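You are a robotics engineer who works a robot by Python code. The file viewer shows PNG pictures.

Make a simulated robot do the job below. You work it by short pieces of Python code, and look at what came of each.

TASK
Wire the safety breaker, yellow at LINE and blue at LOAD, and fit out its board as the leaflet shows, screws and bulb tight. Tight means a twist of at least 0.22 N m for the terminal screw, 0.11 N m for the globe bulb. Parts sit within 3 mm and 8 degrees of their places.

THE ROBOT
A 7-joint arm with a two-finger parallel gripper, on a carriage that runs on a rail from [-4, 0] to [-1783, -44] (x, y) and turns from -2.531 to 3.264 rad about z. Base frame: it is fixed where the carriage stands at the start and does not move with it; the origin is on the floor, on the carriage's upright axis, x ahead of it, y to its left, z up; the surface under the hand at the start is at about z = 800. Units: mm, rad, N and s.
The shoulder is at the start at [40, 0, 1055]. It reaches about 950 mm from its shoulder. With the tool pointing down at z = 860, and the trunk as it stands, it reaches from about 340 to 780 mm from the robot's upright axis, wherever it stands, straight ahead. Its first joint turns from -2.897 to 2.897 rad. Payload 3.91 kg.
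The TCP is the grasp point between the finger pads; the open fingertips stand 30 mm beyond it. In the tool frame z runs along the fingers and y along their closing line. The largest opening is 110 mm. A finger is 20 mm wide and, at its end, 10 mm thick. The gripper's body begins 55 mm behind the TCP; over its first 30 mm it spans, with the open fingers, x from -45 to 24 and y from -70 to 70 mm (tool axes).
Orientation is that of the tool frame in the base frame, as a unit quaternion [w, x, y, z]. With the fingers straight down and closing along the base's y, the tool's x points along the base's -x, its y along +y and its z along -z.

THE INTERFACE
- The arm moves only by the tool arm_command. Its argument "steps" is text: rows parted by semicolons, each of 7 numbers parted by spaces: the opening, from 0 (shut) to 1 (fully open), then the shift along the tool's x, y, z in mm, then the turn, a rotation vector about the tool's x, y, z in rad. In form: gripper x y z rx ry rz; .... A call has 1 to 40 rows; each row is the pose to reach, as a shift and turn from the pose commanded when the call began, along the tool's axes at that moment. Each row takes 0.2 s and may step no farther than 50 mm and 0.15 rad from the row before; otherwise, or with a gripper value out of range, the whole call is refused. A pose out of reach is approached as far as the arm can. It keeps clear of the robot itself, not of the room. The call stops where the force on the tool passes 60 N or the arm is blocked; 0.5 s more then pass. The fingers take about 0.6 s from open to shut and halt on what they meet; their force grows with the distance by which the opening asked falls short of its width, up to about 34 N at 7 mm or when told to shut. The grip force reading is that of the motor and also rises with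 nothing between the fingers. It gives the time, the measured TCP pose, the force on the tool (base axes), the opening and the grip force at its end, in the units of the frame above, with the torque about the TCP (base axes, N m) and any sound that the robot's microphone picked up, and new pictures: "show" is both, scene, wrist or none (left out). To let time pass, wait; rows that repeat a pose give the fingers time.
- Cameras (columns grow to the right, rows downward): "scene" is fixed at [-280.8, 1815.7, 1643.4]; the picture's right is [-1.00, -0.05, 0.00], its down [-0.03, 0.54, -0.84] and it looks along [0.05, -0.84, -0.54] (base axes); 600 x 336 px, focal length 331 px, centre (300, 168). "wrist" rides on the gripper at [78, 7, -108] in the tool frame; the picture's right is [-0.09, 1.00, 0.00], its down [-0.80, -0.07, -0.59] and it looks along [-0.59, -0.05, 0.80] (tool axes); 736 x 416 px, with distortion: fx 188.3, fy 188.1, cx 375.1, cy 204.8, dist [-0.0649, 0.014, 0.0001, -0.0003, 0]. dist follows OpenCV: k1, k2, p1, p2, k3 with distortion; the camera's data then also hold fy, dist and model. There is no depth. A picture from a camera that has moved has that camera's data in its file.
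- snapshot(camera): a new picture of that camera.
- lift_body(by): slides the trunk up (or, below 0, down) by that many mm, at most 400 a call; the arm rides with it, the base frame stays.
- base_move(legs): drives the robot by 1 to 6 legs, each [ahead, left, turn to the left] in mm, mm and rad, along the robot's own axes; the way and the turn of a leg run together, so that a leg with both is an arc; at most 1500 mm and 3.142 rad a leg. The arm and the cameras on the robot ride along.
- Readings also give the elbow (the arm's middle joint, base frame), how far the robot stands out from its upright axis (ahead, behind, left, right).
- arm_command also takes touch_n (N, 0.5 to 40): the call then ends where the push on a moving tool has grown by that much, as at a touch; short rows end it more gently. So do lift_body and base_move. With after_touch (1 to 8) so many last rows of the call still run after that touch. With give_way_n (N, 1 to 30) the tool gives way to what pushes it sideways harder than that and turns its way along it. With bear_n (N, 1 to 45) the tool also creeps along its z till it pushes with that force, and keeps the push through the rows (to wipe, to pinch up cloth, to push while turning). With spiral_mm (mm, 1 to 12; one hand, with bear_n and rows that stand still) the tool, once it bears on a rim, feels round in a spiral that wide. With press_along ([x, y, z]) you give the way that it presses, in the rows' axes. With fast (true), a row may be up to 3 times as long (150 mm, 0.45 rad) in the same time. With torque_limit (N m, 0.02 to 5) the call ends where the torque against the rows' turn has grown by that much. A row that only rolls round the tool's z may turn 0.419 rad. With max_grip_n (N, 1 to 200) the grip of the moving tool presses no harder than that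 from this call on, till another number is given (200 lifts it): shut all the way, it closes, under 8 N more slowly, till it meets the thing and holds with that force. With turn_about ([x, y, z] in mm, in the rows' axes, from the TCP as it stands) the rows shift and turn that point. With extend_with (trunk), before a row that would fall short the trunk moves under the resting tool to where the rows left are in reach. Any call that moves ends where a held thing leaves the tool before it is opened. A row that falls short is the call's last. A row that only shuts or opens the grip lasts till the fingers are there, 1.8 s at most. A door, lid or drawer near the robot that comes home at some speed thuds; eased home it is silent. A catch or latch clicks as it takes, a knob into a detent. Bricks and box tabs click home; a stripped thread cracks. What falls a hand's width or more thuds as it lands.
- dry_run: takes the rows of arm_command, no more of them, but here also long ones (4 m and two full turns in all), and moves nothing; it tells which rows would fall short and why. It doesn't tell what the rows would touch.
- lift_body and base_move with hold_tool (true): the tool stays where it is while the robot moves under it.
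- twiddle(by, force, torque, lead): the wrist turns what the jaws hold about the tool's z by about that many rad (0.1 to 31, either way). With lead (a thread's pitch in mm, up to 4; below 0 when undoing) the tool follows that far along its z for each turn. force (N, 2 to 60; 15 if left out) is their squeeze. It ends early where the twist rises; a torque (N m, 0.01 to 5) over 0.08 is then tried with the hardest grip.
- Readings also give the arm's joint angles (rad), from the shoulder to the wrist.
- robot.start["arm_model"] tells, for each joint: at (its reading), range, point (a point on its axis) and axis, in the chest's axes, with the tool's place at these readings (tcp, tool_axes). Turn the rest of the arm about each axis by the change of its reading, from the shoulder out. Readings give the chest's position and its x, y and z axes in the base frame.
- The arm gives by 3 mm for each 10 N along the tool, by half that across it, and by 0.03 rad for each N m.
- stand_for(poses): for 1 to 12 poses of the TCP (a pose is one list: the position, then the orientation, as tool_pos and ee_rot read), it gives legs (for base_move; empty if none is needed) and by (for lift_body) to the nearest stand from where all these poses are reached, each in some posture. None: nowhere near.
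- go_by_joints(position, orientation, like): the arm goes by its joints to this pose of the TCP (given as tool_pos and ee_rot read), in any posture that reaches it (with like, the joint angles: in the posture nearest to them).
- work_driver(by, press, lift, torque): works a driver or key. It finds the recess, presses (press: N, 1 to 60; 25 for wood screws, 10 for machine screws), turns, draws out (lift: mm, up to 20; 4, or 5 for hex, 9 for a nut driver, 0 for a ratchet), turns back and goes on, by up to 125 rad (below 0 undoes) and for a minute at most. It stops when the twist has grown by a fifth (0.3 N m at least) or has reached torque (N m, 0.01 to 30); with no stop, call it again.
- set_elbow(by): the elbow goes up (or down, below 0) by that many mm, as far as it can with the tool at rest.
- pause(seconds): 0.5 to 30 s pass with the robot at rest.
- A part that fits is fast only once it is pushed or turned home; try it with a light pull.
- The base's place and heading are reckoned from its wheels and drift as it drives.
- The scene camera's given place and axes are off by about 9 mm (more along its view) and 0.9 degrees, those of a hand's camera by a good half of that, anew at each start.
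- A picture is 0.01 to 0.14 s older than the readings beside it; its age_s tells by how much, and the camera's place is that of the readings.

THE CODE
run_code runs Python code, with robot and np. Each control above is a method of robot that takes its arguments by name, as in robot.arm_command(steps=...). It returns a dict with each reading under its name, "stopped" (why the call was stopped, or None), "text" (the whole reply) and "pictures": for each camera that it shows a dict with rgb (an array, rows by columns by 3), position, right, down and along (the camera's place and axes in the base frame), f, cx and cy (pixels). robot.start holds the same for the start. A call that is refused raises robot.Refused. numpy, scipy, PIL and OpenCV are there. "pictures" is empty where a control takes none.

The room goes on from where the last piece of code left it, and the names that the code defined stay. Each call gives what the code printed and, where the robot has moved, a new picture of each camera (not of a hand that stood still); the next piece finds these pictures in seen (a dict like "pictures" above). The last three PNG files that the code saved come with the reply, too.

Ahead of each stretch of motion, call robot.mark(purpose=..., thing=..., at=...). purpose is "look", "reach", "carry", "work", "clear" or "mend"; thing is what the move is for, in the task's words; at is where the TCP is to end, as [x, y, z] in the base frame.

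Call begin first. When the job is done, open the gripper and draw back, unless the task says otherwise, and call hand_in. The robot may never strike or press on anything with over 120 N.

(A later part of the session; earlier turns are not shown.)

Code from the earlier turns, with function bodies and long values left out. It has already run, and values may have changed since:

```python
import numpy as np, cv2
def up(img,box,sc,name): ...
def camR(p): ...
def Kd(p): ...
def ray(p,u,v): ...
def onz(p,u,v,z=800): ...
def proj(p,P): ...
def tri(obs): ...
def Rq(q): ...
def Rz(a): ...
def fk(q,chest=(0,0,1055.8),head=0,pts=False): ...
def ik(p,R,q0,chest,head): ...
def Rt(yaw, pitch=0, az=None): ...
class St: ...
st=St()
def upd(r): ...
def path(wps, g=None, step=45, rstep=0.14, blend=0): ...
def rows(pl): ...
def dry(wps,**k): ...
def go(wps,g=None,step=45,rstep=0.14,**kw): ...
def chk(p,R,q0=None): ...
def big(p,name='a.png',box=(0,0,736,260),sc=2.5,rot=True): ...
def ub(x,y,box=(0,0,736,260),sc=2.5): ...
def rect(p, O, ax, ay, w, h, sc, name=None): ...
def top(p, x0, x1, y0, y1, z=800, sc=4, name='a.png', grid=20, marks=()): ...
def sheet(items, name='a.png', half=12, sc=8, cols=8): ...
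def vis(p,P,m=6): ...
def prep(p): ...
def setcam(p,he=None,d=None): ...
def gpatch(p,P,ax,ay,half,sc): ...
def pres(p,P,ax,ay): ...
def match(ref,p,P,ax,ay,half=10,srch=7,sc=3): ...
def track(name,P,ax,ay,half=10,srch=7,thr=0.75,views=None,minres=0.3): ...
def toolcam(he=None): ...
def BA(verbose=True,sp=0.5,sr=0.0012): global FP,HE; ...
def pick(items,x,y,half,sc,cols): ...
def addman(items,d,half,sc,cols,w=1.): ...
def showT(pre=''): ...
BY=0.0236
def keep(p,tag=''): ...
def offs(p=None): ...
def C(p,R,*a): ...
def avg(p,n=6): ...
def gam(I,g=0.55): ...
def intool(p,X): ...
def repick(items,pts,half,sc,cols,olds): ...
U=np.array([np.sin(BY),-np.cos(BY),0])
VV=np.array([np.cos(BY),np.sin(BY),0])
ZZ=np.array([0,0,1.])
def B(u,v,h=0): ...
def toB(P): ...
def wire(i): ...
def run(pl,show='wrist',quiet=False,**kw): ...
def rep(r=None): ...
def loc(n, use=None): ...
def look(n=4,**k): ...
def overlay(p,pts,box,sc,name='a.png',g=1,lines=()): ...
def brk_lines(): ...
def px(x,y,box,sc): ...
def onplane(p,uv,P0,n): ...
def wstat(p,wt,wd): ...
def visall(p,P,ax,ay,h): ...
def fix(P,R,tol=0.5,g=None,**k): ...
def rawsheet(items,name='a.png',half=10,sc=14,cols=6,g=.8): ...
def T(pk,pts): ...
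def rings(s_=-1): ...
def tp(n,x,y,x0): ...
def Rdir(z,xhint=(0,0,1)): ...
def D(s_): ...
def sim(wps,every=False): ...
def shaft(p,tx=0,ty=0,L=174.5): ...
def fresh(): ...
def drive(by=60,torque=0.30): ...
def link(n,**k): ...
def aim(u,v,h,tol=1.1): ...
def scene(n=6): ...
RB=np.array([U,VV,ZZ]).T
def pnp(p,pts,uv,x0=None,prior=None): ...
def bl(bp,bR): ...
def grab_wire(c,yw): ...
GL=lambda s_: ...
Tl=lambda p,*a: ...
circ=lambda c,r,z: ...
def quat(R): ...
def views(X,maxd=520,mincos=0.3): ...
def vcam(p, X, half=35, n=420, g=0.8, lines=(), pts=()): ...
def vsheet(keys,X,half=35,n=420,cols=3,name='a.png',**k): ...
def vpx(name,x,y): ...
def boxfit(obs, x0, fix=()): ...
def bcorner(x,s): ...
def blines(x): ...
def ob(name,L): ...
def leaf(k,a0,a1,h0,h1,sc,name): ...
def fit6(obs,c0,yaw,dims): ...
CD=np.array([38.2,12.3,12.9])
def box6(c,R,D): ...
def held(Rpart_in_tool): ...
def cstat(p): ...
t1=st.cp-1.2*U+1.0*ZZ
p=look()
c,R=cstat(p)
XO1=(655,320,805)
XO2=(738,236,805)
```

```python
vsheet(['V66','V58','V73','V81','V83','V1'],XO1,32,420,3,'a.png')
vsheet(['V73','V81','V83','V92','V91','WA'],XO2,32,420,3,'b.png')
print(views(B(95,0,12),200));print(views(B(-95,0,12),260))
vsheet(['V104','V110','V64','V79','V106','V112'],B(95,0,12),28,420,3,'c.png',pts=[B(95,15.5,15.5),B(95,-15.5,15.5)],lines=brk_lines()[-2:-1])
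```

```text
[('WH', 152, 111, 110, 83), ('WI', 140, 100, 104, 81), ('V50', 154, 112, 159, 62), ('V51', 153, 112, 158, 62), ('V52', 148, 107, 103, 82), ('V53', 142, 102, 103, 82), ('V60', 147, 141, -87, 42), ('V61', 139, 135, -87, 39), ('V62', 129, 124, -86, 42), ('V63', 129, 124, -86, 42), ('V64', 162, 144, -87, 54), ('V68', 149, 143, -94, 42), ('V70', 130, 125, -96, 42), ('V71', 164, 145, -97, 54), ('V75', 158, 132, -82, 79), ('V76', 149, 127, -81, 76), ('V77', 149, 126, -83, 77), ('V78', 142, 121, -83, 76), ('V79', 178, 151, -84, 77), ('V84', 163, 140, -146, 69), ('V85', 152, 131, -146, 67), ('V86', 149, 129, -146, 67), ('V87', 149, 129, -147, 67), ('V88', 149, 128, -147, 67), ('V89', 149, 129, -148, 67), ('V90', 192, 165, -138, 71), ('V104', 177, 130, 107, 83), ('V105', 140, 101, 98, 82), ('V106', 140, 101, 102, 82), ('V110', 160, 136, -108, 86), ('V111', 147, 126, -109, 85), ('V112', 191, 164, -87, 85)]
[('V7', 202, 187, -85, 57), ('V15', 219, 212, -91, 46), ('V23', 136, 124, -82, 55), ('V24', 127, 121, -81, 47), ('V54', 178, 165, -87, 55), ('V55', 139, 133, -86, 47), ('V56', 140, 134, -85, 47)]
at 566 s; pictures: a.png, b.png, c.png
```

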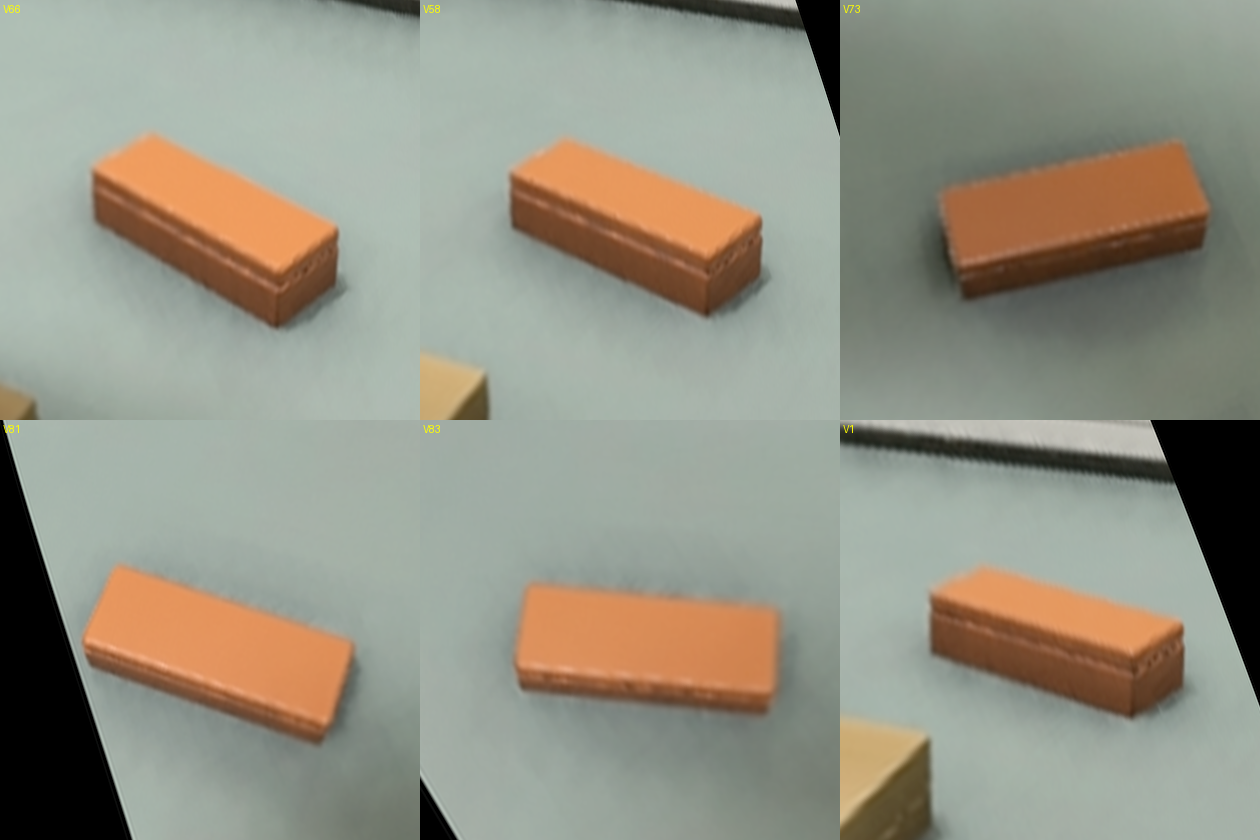

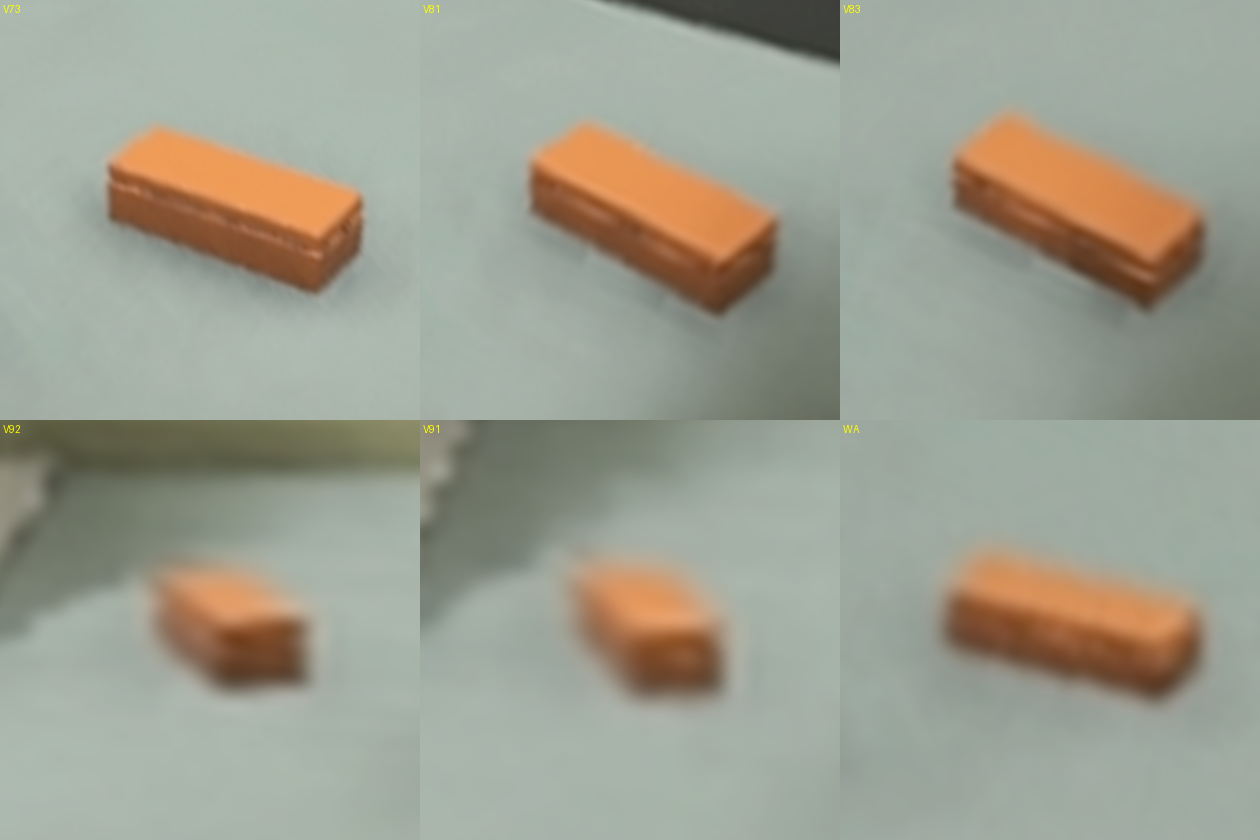

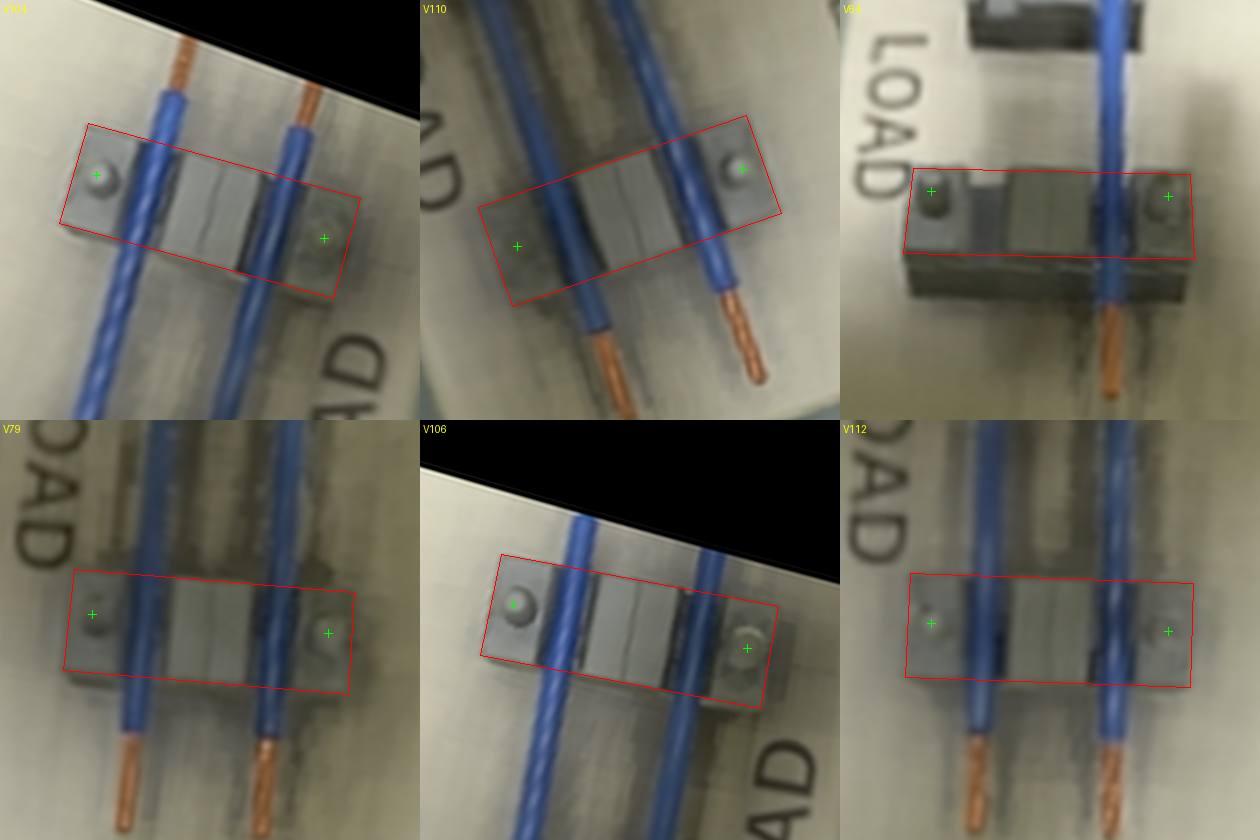

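```python
Q=[(1,-1,1),(-1,-1,1),(-1,1,1),(1,1,1)]   # long axis toward +y(ish): far-left, far-right, near-right, near-left
oa=ob('a.png',list(zip([(152,131),(340,229),(280,275),(91,169)],Q))+list(zip([(567,137),(763,216),(709,262),(509,173)],Q))+list(zip([(940,190),(1183,140),(1211,210),(960,266)],Q))+list(zip([(118,564),(355,643),(327,729),(82,641)],Q))+list(zip([(528,582),(780,608),(775,694),(515,666)],Q))+list(zip([(983,566),(1185,623),(1135,659),(929,595)],Q))+[((277,328),(-1,1,0)),((95,221),(1,1,0)),((707,317),(-1,1,0)),((1132,717),(-1,1,0)),((931,653),(1,1,0)),((964,299),(1,1,0))])
K1=boxfit(oa,(655,320,1.4,38,14,10,799.7),fix=(6,))
obb=ob('b.png',list(zip([(158,125),(363,195),(319,239),(107,164)],Q))+list(zip([(588,121),(779,215),(722,265),(529,161)],Q))+list(zip([(1012,111),(1206,210),(1153,262),(952,159)],Q))+[((316,294),(-1,1,0)),((110,220),(1,1,0)),((719,317),(-1,1,0)),((1149,312),(-1,1,0)),((232,690),(-1,1,0)),((306,686),(-1,-1,0))][:4])
K2=boxfit(obb,(738,236,0.5,K1[3],K1[4],K1[5],799.7),fix=(3,4,5,6))
```

```text
box [651.5 317.9] yaw 1.321 (75.7 deg) LWH [37.6 13.3 10.5] z0 799.7 res [0.5 0.1 0.3 0.3 0.4 0.3 0.6 0.2 0.3 0.4 0.5 0.5 0.5 0.7 1.  0.6 0.2 0.3 0.4 0.2 0.3 0.2 0.6 0.3 0.5 0.3 0.5 0.8 0.5 0.6]
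box [736.  233.1] yaw 0.324 (18.6 deg) LWH [37.6 13.3 10.5] z0 799.7 res [0.5 0.3 0.2 0.  0.6 0.5 1.1 1.1 1.1 0.7 0.5 0.4 0.7 0.2 0.7 0.6]
at 566 s; pictures: none, as the robot has not moved
```

```python
p0=st.cp+1.3*ZZ
robot.mark(purpose='clear',thing='terminal cover',at=(p0+50*ZZ).tolist())
go([(p0,None,0.0),(p0,None,0.44),(p0+[0,0,25],None,0.44,20),(p0+[3,0,55],None,0.44)],quiet=True);p=look()
overlay(p,[],(300,80,460,230),7,'b.png',0.6,lines=box6(B(-29,0,31),RB@Rz(np.pi/2),CD))
KD=np.array([37.6,13.4,10.5]);k1=np.array([K1[0],K1[1],810.2]);Rk=Rz(K1[2])
Rg=Rt(K1[2]);ct=np.array([0,0,22.0]);pg=k1-Rg@ct;print(pg)
robot.mark(purpose='reach',thing='clip',at=pg.tolist())
st.op=np.array([0,0.7,0.6]);st.oR=np.eye(3)
wps=[((520,480,925),Rt(1.45,0.15),0.22),C(pg+[-12,15,48],Rg,0.22),C(pg+[0,0,18],Rg,0.22,20)]
sim(wps);go(wps);p=look();print(intool(p,k1))
overlay(p,[k1],(320,120,440,220),10,'a.png',0.7,lines=box6(k1,Rk,KD))
```

```text
loc V119 15 d [ 0.77 -0.46 -0.15 -0.03  0.24 -1.22] med 0.07 ep [398.96 622.15 918.94]
est [398.96 622.15 918.94] offset [ 0.2  -0.34  0.36] [7.6  1.91 1.83]
[651.5  317.92 832.2 ]
[520. 480. 925.] [ 0.31  0.99  0.22  1.25 -0.12  0.81 -0.68] 0.0
[639.5  333.62 880.8 ] [ 0.49  1.16  0.14  1.   -0.15  0.99 -0.79] 0.0
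[651.5  318.62 850.8 ] [ 0.52  1.23  0.13  0.95 -0.15  0.97 -0.82] 0.0
worst 0.0 rows 12
t 570.2 p [653.8, 320.1, 852.4] z [0.001, -0.002, -1.0] y [-0.969, 0.246, -0.002] F [0.0, 0.0, 0.2] T [-0.01, 0.01, 0.0] w 24.0 gf 0.0 q [0.511, 1.241, 0.129, 0.923, -0.15, 0.984, -0.824]
loc V120 0 d [0. 0. 0. 0. 0. 0.] med None ep [653.85 319.62 851.87]
est [653.85 319.62 851.87] offset [-2.35 -1.   -1.07] [ 2.55  0.62 -3.02]
[ 2.12  1.92 41.67]
at 570 s; pictures: scene, wrist, b.png, a.png
```

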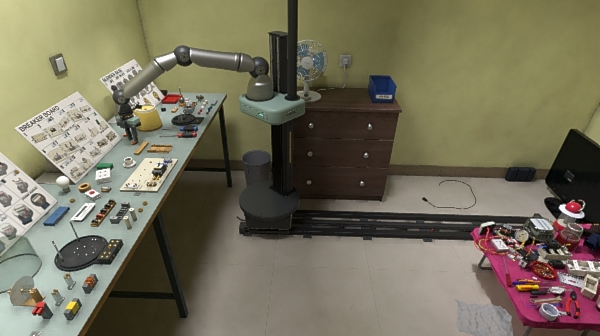

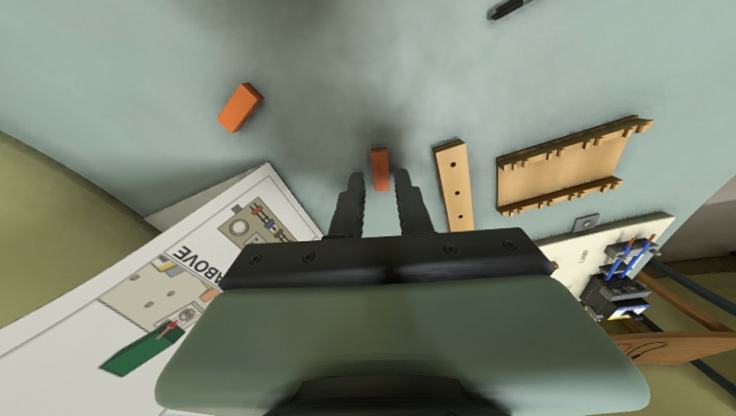

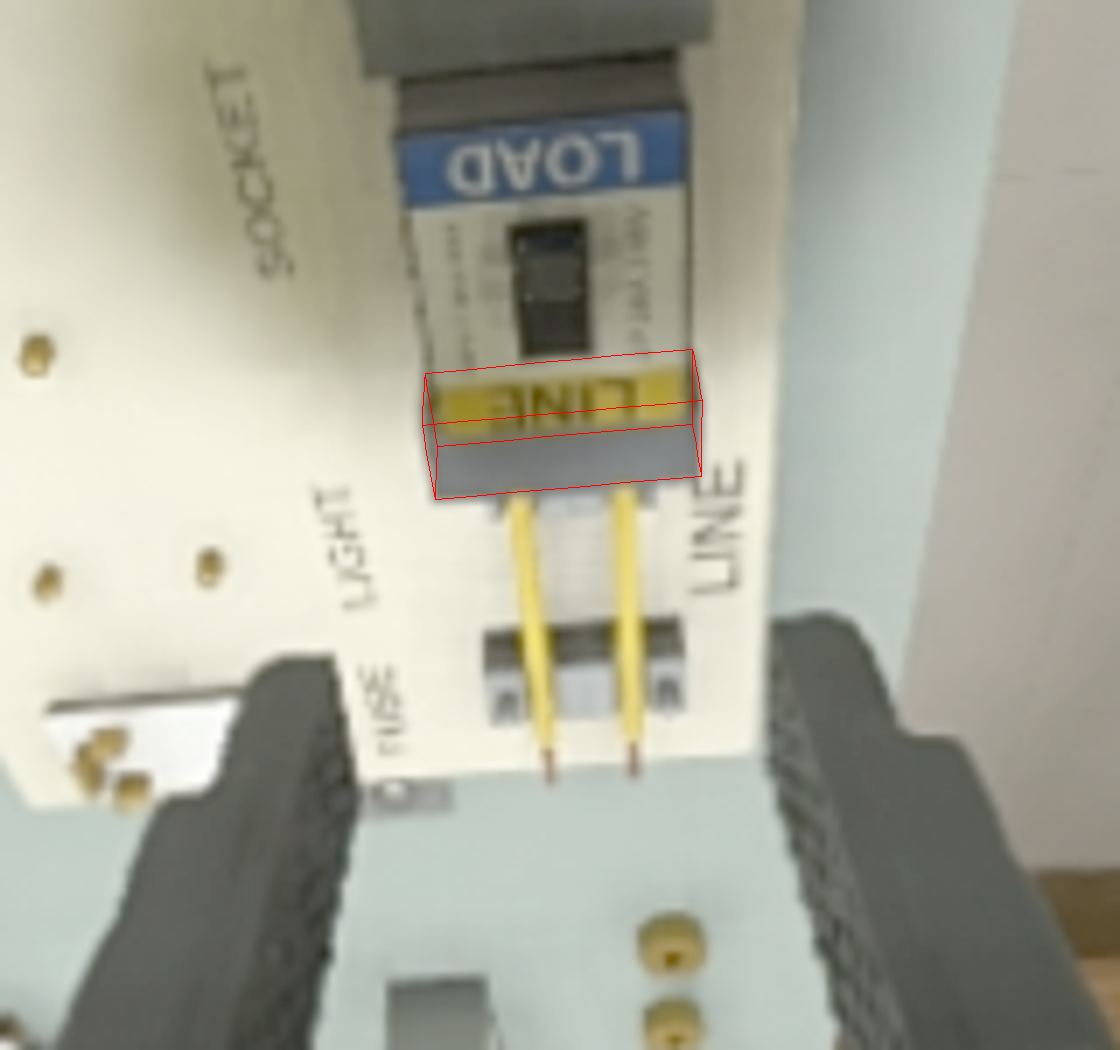

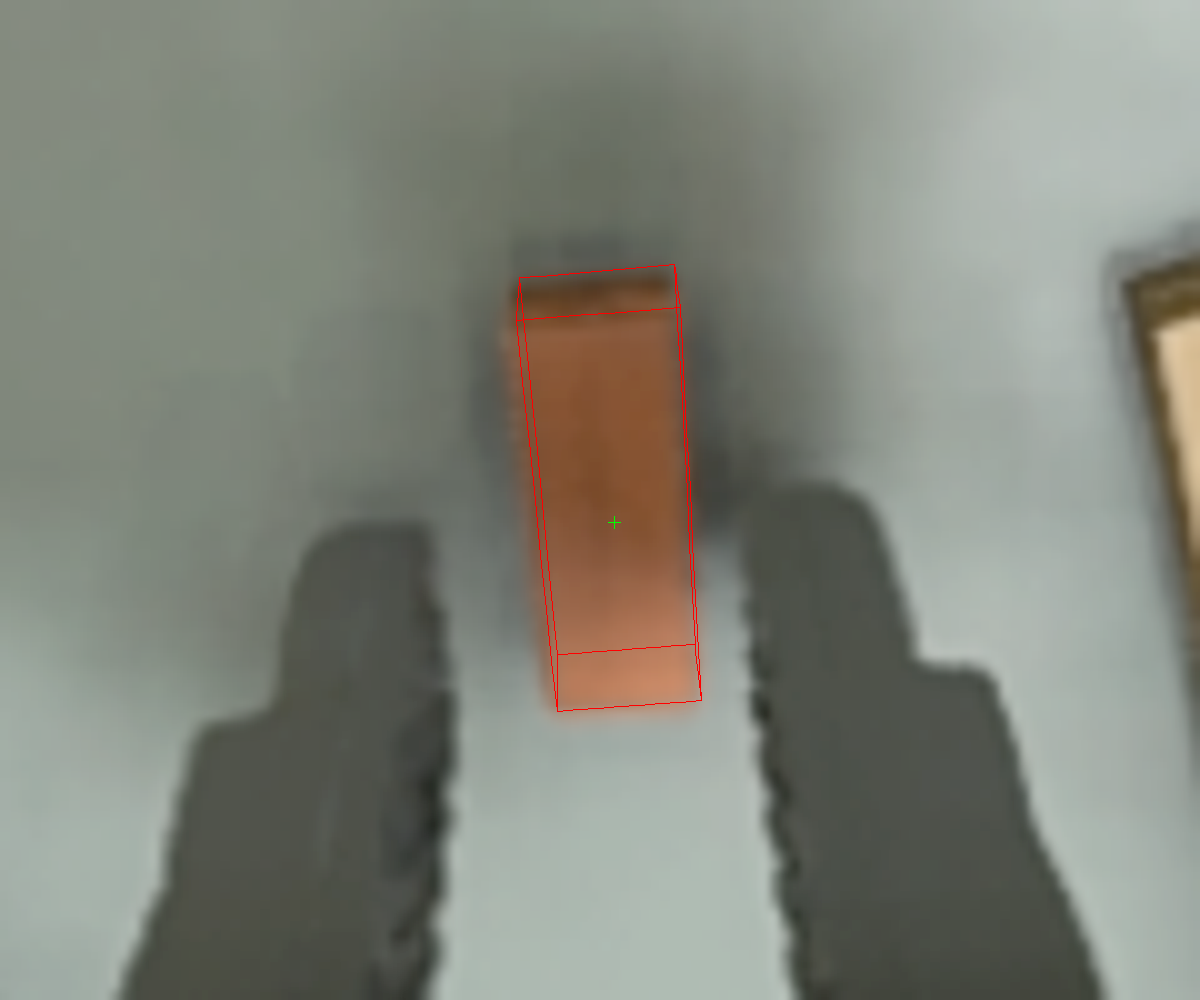

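```python
k1=k1+Rg@np.array([-0.8,-0.6,0])
t=st.cp+Rg@np.array([0.9,0.9,19.0])
r=go([(t+8*ZZ,None,0.22,12),(t,None,0.22,5)],touch_n=4,quiet=True);p=look();print(r['stopped'],intool(p,k1))
ct=intool(p,k1);Rct=p['eR'].T@Rk
go([(st.cp,None,0.0)],max_grip_n=20);p=look();ct[1]=0
upt=held(Rct);pit=np.arctan2(-upt[0],-upt[2]);print(upt,pit);Rct=np.array([np.cross([0,1,0],upt),[0,1,0],upt]).T
overlay(p,[],(330,130,430,230),11,'a.png',0.7,lines=box6(Tl(p,*ct),p['eR']@Rct,KD))
```

```text
loc V121 0 d [0. 0. 0. 0. 0. 0.] med None ep [652.76 319.5  831.63]
est [652.76 319.5  831.63] offset [-2.35 -1.53  0.17] [ 1.65  2.86 -2.08]
None [ 1.02  0.3  21.43]
t 572.6 p [652.8, 320.3, 831.0] z [0.004, -0.002, -1.0] y [-0.969, 0.246, -0.004] F [-0.6, -1.0, -0.4] T [0.01, -0.03, -0.01] w 13.2 gf 19.9 q [0.511, 1.274, 0.126, 0.913, -0.152, 0.962, -0.824]
    {'mean force': [-0.12, -0.02, 0.12]} 
loc V122 0 d [0. 0. 0. 0. 0. 0.] med None ep [652.76 319.5  831.63]
est [652.76 319.5  831.63] offset [-2.35 -1.53  0.17] [ 1.63  2.9  -2.09]
[ 0.  0. -1.] -0.000893613737300251
at 573 s; pictures: scene, wrist, a.png
```

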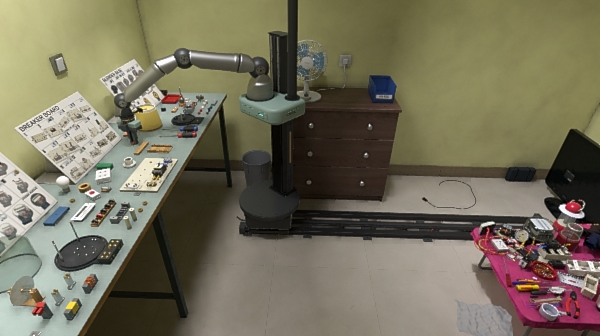

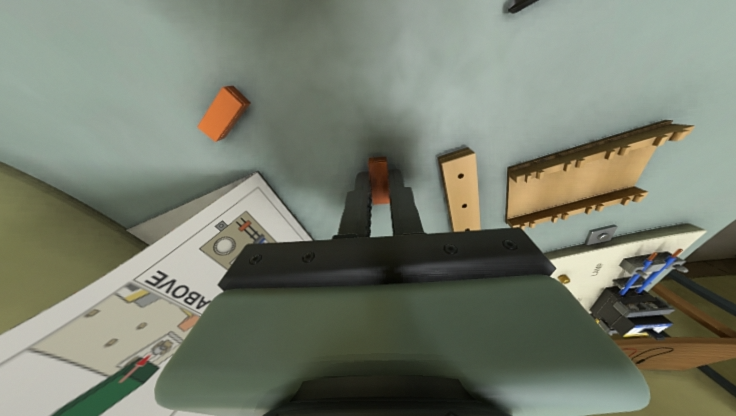

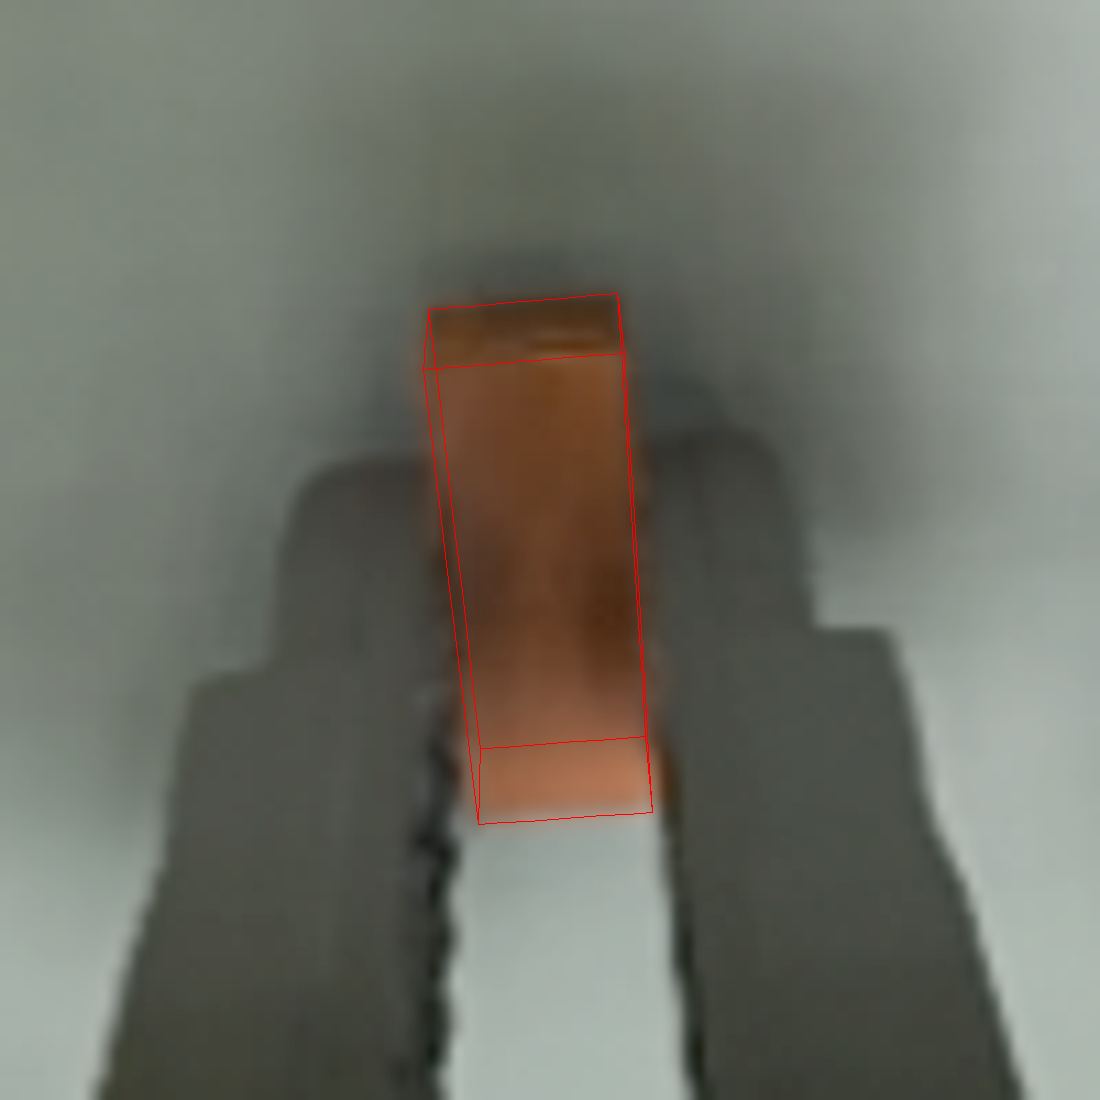

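```python
ct[0]+=0.1
Rp=Rt(BY,pit);ps=B(95,0,31)-Rp@ct;print(ps)
robot.mark(purpose='carry',thing='clip',at=(ps-8.5*ZZ).tolist())
st.op=np.array([0.3,-0.6,0.8]);st.oR=np.eye(3)
p0=st.cp.copy()
wps=[(p0+[0,0,14],None,0,14),(p0+[-15,12,48],None,0),((510,420,900),Rt(0.6),0),C(ps+[10,-12,24],Rp,0),C(ps+[0,0,8],Rp,0,15),C(ps,Rp,0,8)]
sim(wps);go(wps,max_grip_n=200);p=look()
c,R=cstat(p)
PB=lambda s_:[[B(s_*95+2*np.cos(a),v+2*np.sin(a),15.5) for a in np.linspace(0,6.3,9)] for v in(-15,15)]+[[B(s_*88,-19,12),B(s_*102,-19,12),B(s_*102,19,12),B(s_*88,19,12),B(s_*88,-19,12)]]
overlay(p,[],(330,120,430,220),11,'a.png',0.6,lines=box6(c,R,KD)+PB(1))
```

```text
[400.24 504.55 864.08]
[650.41 317.97 845.8 ] [ 0.51  1.24  0.13  0.95 -0.15  0.96 -0.82] 0.0
[635.41 329.97 879.8 ] [ 0.49  1.15  0.13  1.03 -0.14  0.97 -0.79] 0.0
[510. 420. 900.] [ 0.19  0.96 -0.04  1.36  0.04  0.82  0.05] 0.0
[410.54 491.95 888.88] [-0.1   0.94 -0.18  1.46  0.21  0.76  0.71] 0.0
[400.54 503.95 872.88] [-0.12  0.98 -0.17  1.44  0.22  0.74  0.73] 0.0
[400.54 503.95 864.88] [-0.12  0.99 -0.17  1.43  0.22  0.73  0.73] 0.0
worst 0.0 rows 16
t 576.3 p [401.2, 505.5, 862.9] z [0.002, -0.004, -1.0] y [-0.03, 1.0, -0.004] F [0.5, 0.2, -0.3] T [0.02, 0.02, 0.01] w 13.0 gf 33.8 q [-0.12, 1.0, -0.168, 1.424, 0.206, 0.738, 0.731]
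loc V123 6 d [-0.45  0.17  1.03  0.55  0.09 -1.2 ] med 0.25 ep [400.5  505.02 864.2 ]
est [400.5  505.02 864.2 ] offset [ 0.04 -1.06  0.68] [ 2.99  2.36 -6.44]
top centre [94.61  0.32 31.12] long [-0.01  1.    0.  ] up [-0. -0.  1.]
at 576 s; pictures: scene, wrist, a.png
```

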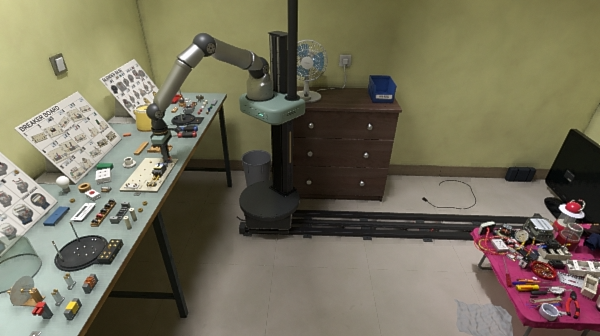

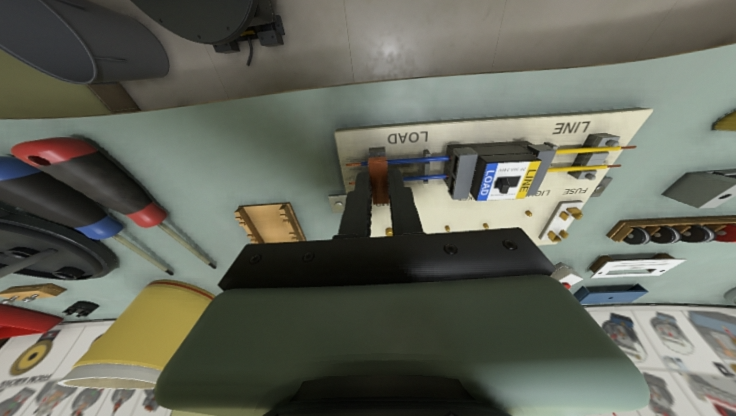

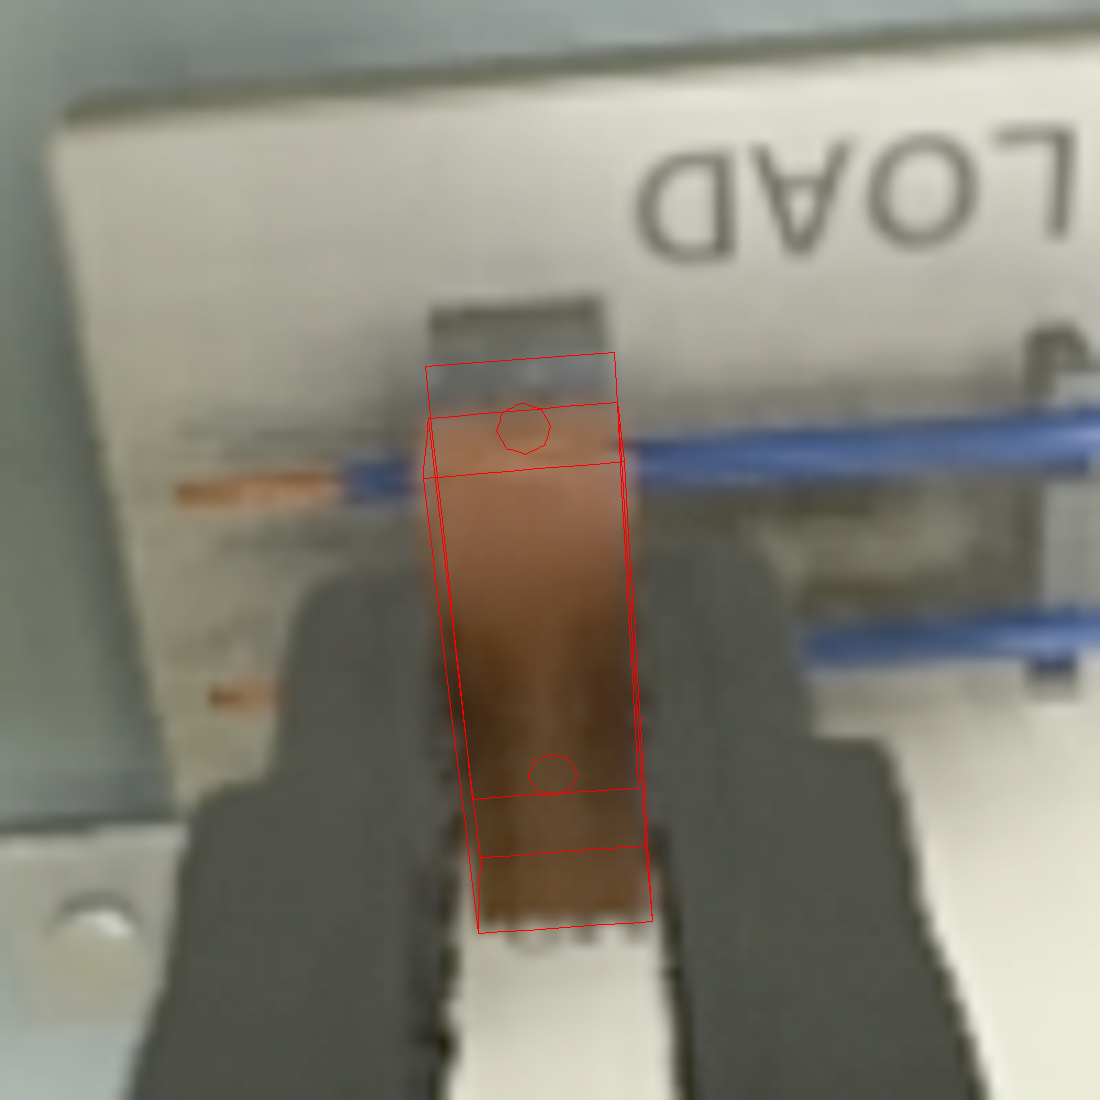

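```python
t1=st.cp+0.2*U-0.2*VV-3.5*ZZ
r=go([(t1,None,0,4),(t1-7.5*ZZ,None,0,1.5)],touch_n=6);p=look();c,R=cstat(p)
overlay(p,[],(330,120,430,220),11,'a.png',0.6,lines=box6(c,R,KD)+PB(1))
```

```text
t 578.4 p [400.3, 504.7, 855.6] z [0.002, -0.004, -1.0] y [-0.03, 1.0, -0.004] F [-0.9, 0.3, 0.4] T [0.02, 0.05, 0.04] w 13.0 gf 34.1 q [-0.119, 1.012, -0.164, 1.424, 0.209, 0.726, 0.73]
    {'heard': 'snap', 'stopped in row 6': "the force on the tool changed by as much as was asked; the commanded pose now lies on the row's line, as far along as the tool got"} 
loc V124 5 d [-0.51 -0.24 -0.01  0.18  0.05  0.42] med 0.19 ep [400.14 504.76 856.18]
est [400.14 504.76 856.18] offset [ 0.2  -1.01 -0.58] [ 2.6   1.65 -7.04]
top centre [94.86 -0.05 23.1 ] long [-0.01  1.    0.  ] up [-0. -0.  1.]
at 578 s; pictures: scene, wrist, a.png
```

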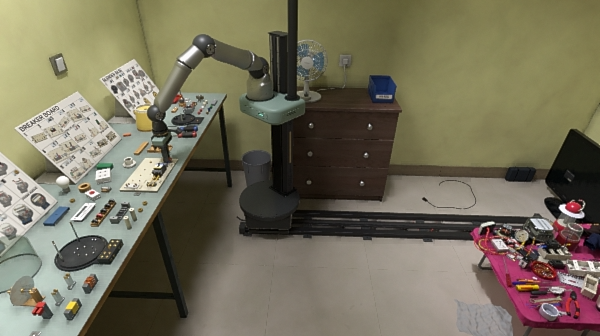

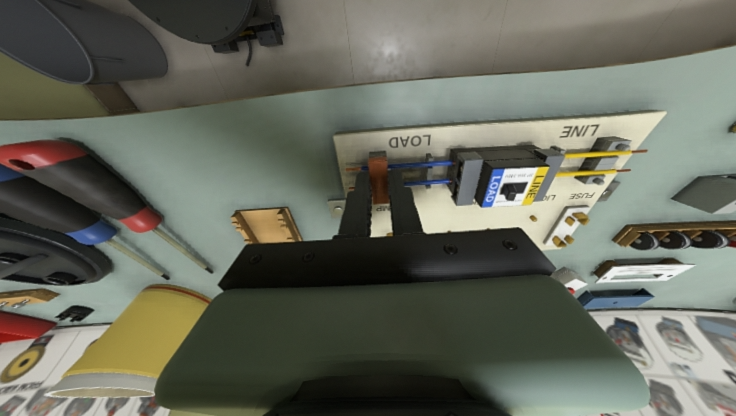

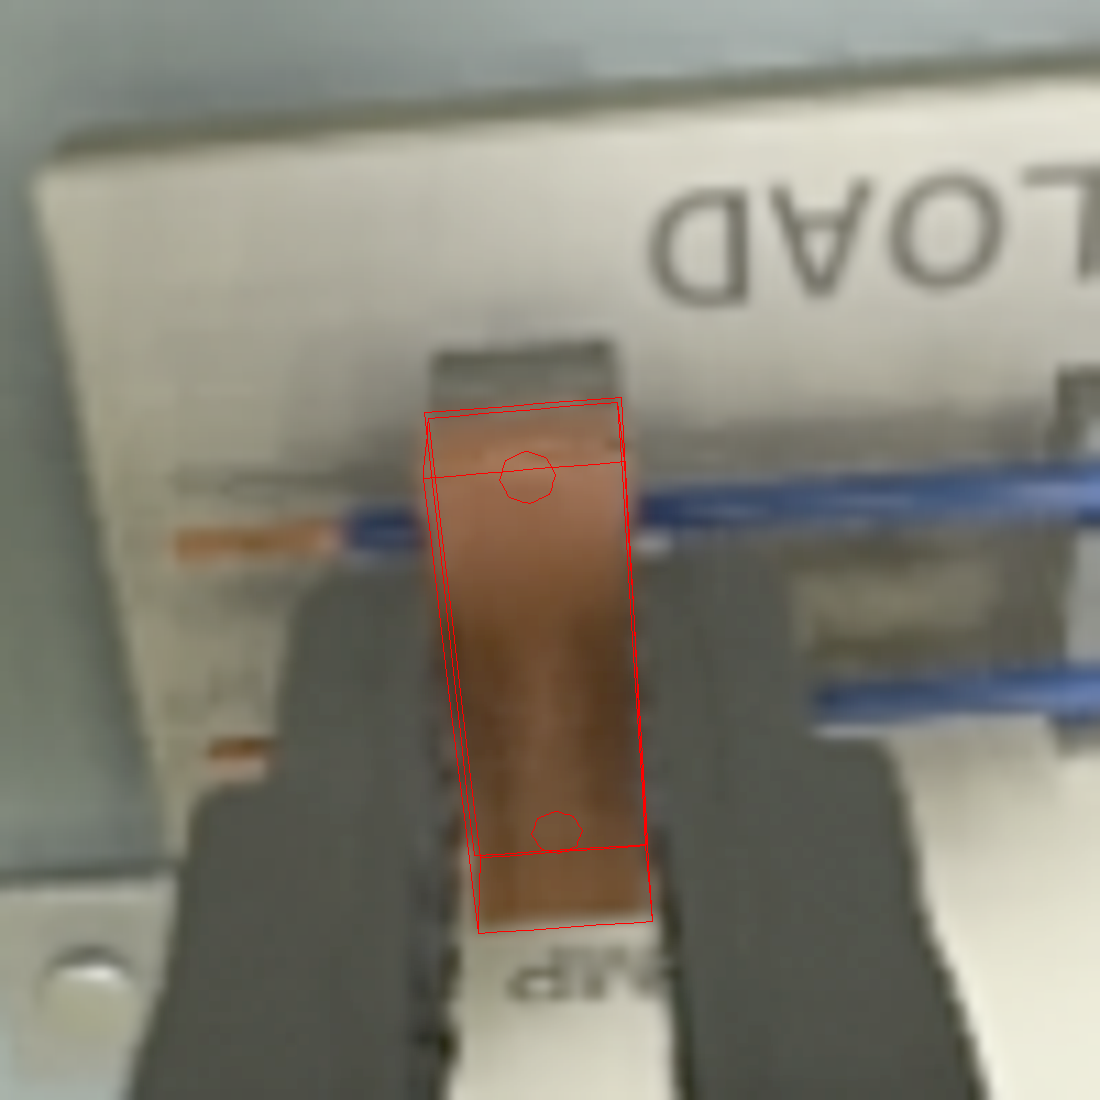

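```python
p0=st.cp+0.5*ZZ
robot.mark(purpose='clear',thing='clip',at=(p0+40*ZZ).tolist())
go([(p0,None,0.2),(p0+[0,0,16],None,0.2,16),(p0+[8,-8,42],None,0.22)],quiet=True,show='none')
k2=np.array([K2[0],K2[1],810.2]);Rk=Rz(K2[2])
Rg=Rt(K2[2],0.15);ct=np.array([0,0,23.0]);pg=k2-Rg@ct;print(pg)
robot.mark(purpose='reach',thing='clip',at=pg.tolist())
st.op=np.array([-0.5,0.3,0.3]);st.oR=np.eye(3)
wps=[((570,370,915),Rt(0.2,0.08),0.22),((680,270,900),Rg,0.22),C(pg+[-10,6,42],Rg,0.22),C(pg+[-1,0,18],Rg,0.22,20)]
sim(wps);go(wps);p=look();print(intool(p,k2))
overlay(p,[k2],(320,120,440,220),10,'a.png',0.7,lines=box6(k2,Rk,KD))
```

```text
[732.73 231.96 832.94]
[570. 370. 915.] [ 0.23  0.95 -0.15  1.35  0.13  0.78  0.29] 0.0
[680. 270. 900.] [ 0.49  1.08 -0.09  1.12  0.1   0.79 -0.03] 0.0
[722.23 238.26 875.24] [ 0.57  1.22 -0.08  0.91  0.1   0.87 -0.08] 0.0
[731.23 232.26 851.24] [ 0.58  1.29 -0.08  0.83  0.1   0.88 -0.09] 0.0
worst 0.0 rows 13
t 582.9 p [734.5, 236.8, 850.7] z [0.139, 0.041, -0.989] y [-0.318, 0.948, -0.005] F [0.4, -0.6, -0.1] T [0.01, 0.01, -0.01] w 23.9 gf 0.0 q [0.578, 1.304, -0.08, 0.787, 0.101, 0.909, -0.087]
loc V125 9 d [ 0.01  0.22  0.4   0.41  0.09 -0.16] med 0.25 ep [733.69 235.75 851.67]
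est [733.69 235.75 851.67] offset [-2.46 -3.5  -0.43] [ 4.64 -3.42 -0.21]
[ 4.7  -3.16 41.23]
at 583 s; pictures: scene, wrist, a.png
```

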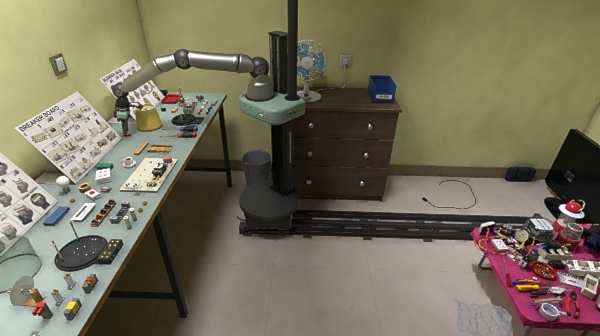

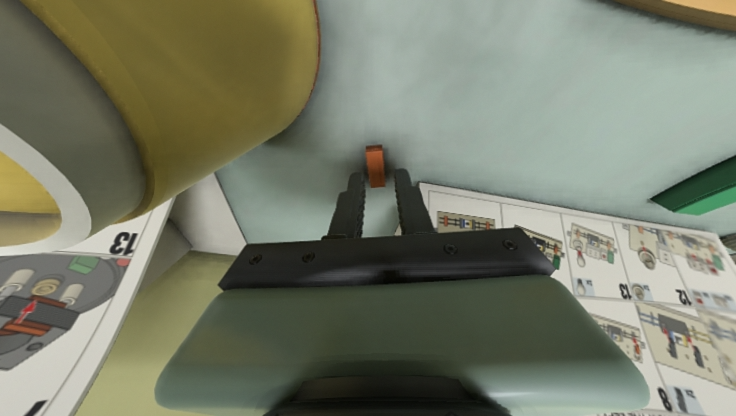

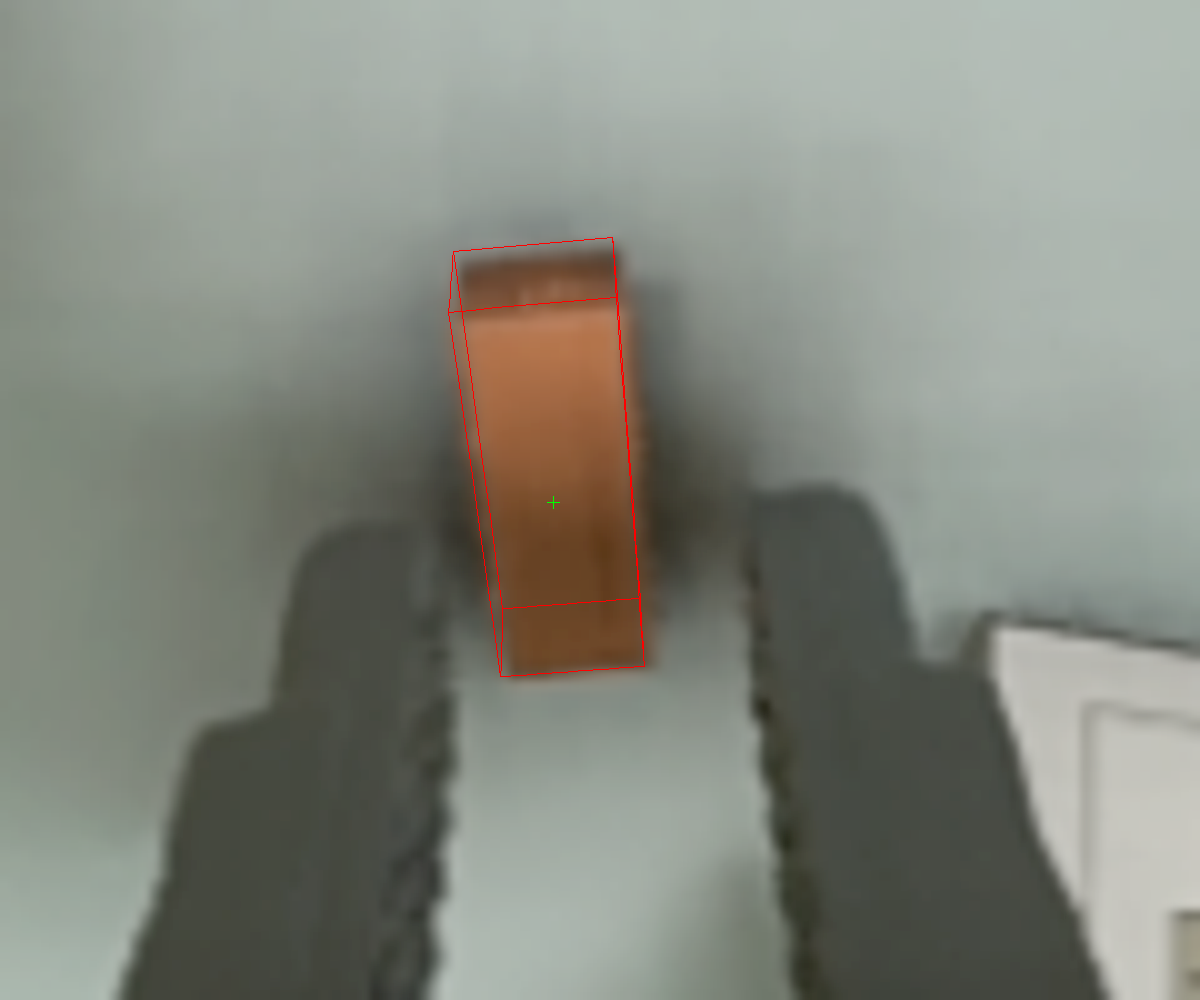

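```python
k2=k2+Rg@np.array([-0.6,0.7,0])*[1,1,0]
t=st.cp+Rg@np.array([3.8,-1.9,18.0])
r=go([(t+8*ZZ,None,0.22,12),(t,None,0.22,5)],touch_n=4,quiet=True);p=look();print(r['stopped'],intool(p,k2))
ct=intool(p,k2);Rct=p['eR'].T@Rk
go([(st.cp,None,0.0)],max_grip_n=20);p=look();ct[1]=0
upt=held(Rct);pit=np.arctan2(-upt[0],-upt[2]);print(upt,pit);Rct=np.array([np.cross([0,1,0],upt),[0,1,0],upt]).T
overlay(p,[],(330,130,430,230),11,'a.png',0.7,lines=box6(Tl(p,*ct),p['eR']@Rct,KD))
```

```text
loc V126 8 d [ 0.37 -0.08  0.13  0.28  0.12 -0.56] med 0.18 ep [732.05 232.17 834.11]
est [732.05 232.17 834.11] offset [-1.23 -2.06 -1.23] [ 4.57 -3.17  0.06]
None [-1.09  0.36 24.32]
t 585.4 p [732.1, 233.4, 834.0] z [0.139, 0.041, -0.989] y [-0.318, 0.948, -0.005] F [-0.4, 0.3, 0.7] T [-0.02, -0.02, 0.0] w 13.6 gf 20.4 q [0.581, 1.33, -0.08, 0.785, 0.103, 0.883, -0.091]
    {'mean force': [0.18, -0.24, 0.09]} 
loc V127 8 d [ 0.3  -0.08  0.04  0.14  0.13 -0.49] med 0.18 ep [731.98 232.37 833.81]
est [731.98 232.37 833.81] offset [-1.17 -2.25 -0.94] [ 4.79 -3.31 -0.  ]
[-0.15  0.   -0.99] 0.14553471731551443
at 585 s; pictures: scene, wrist, a.png
```

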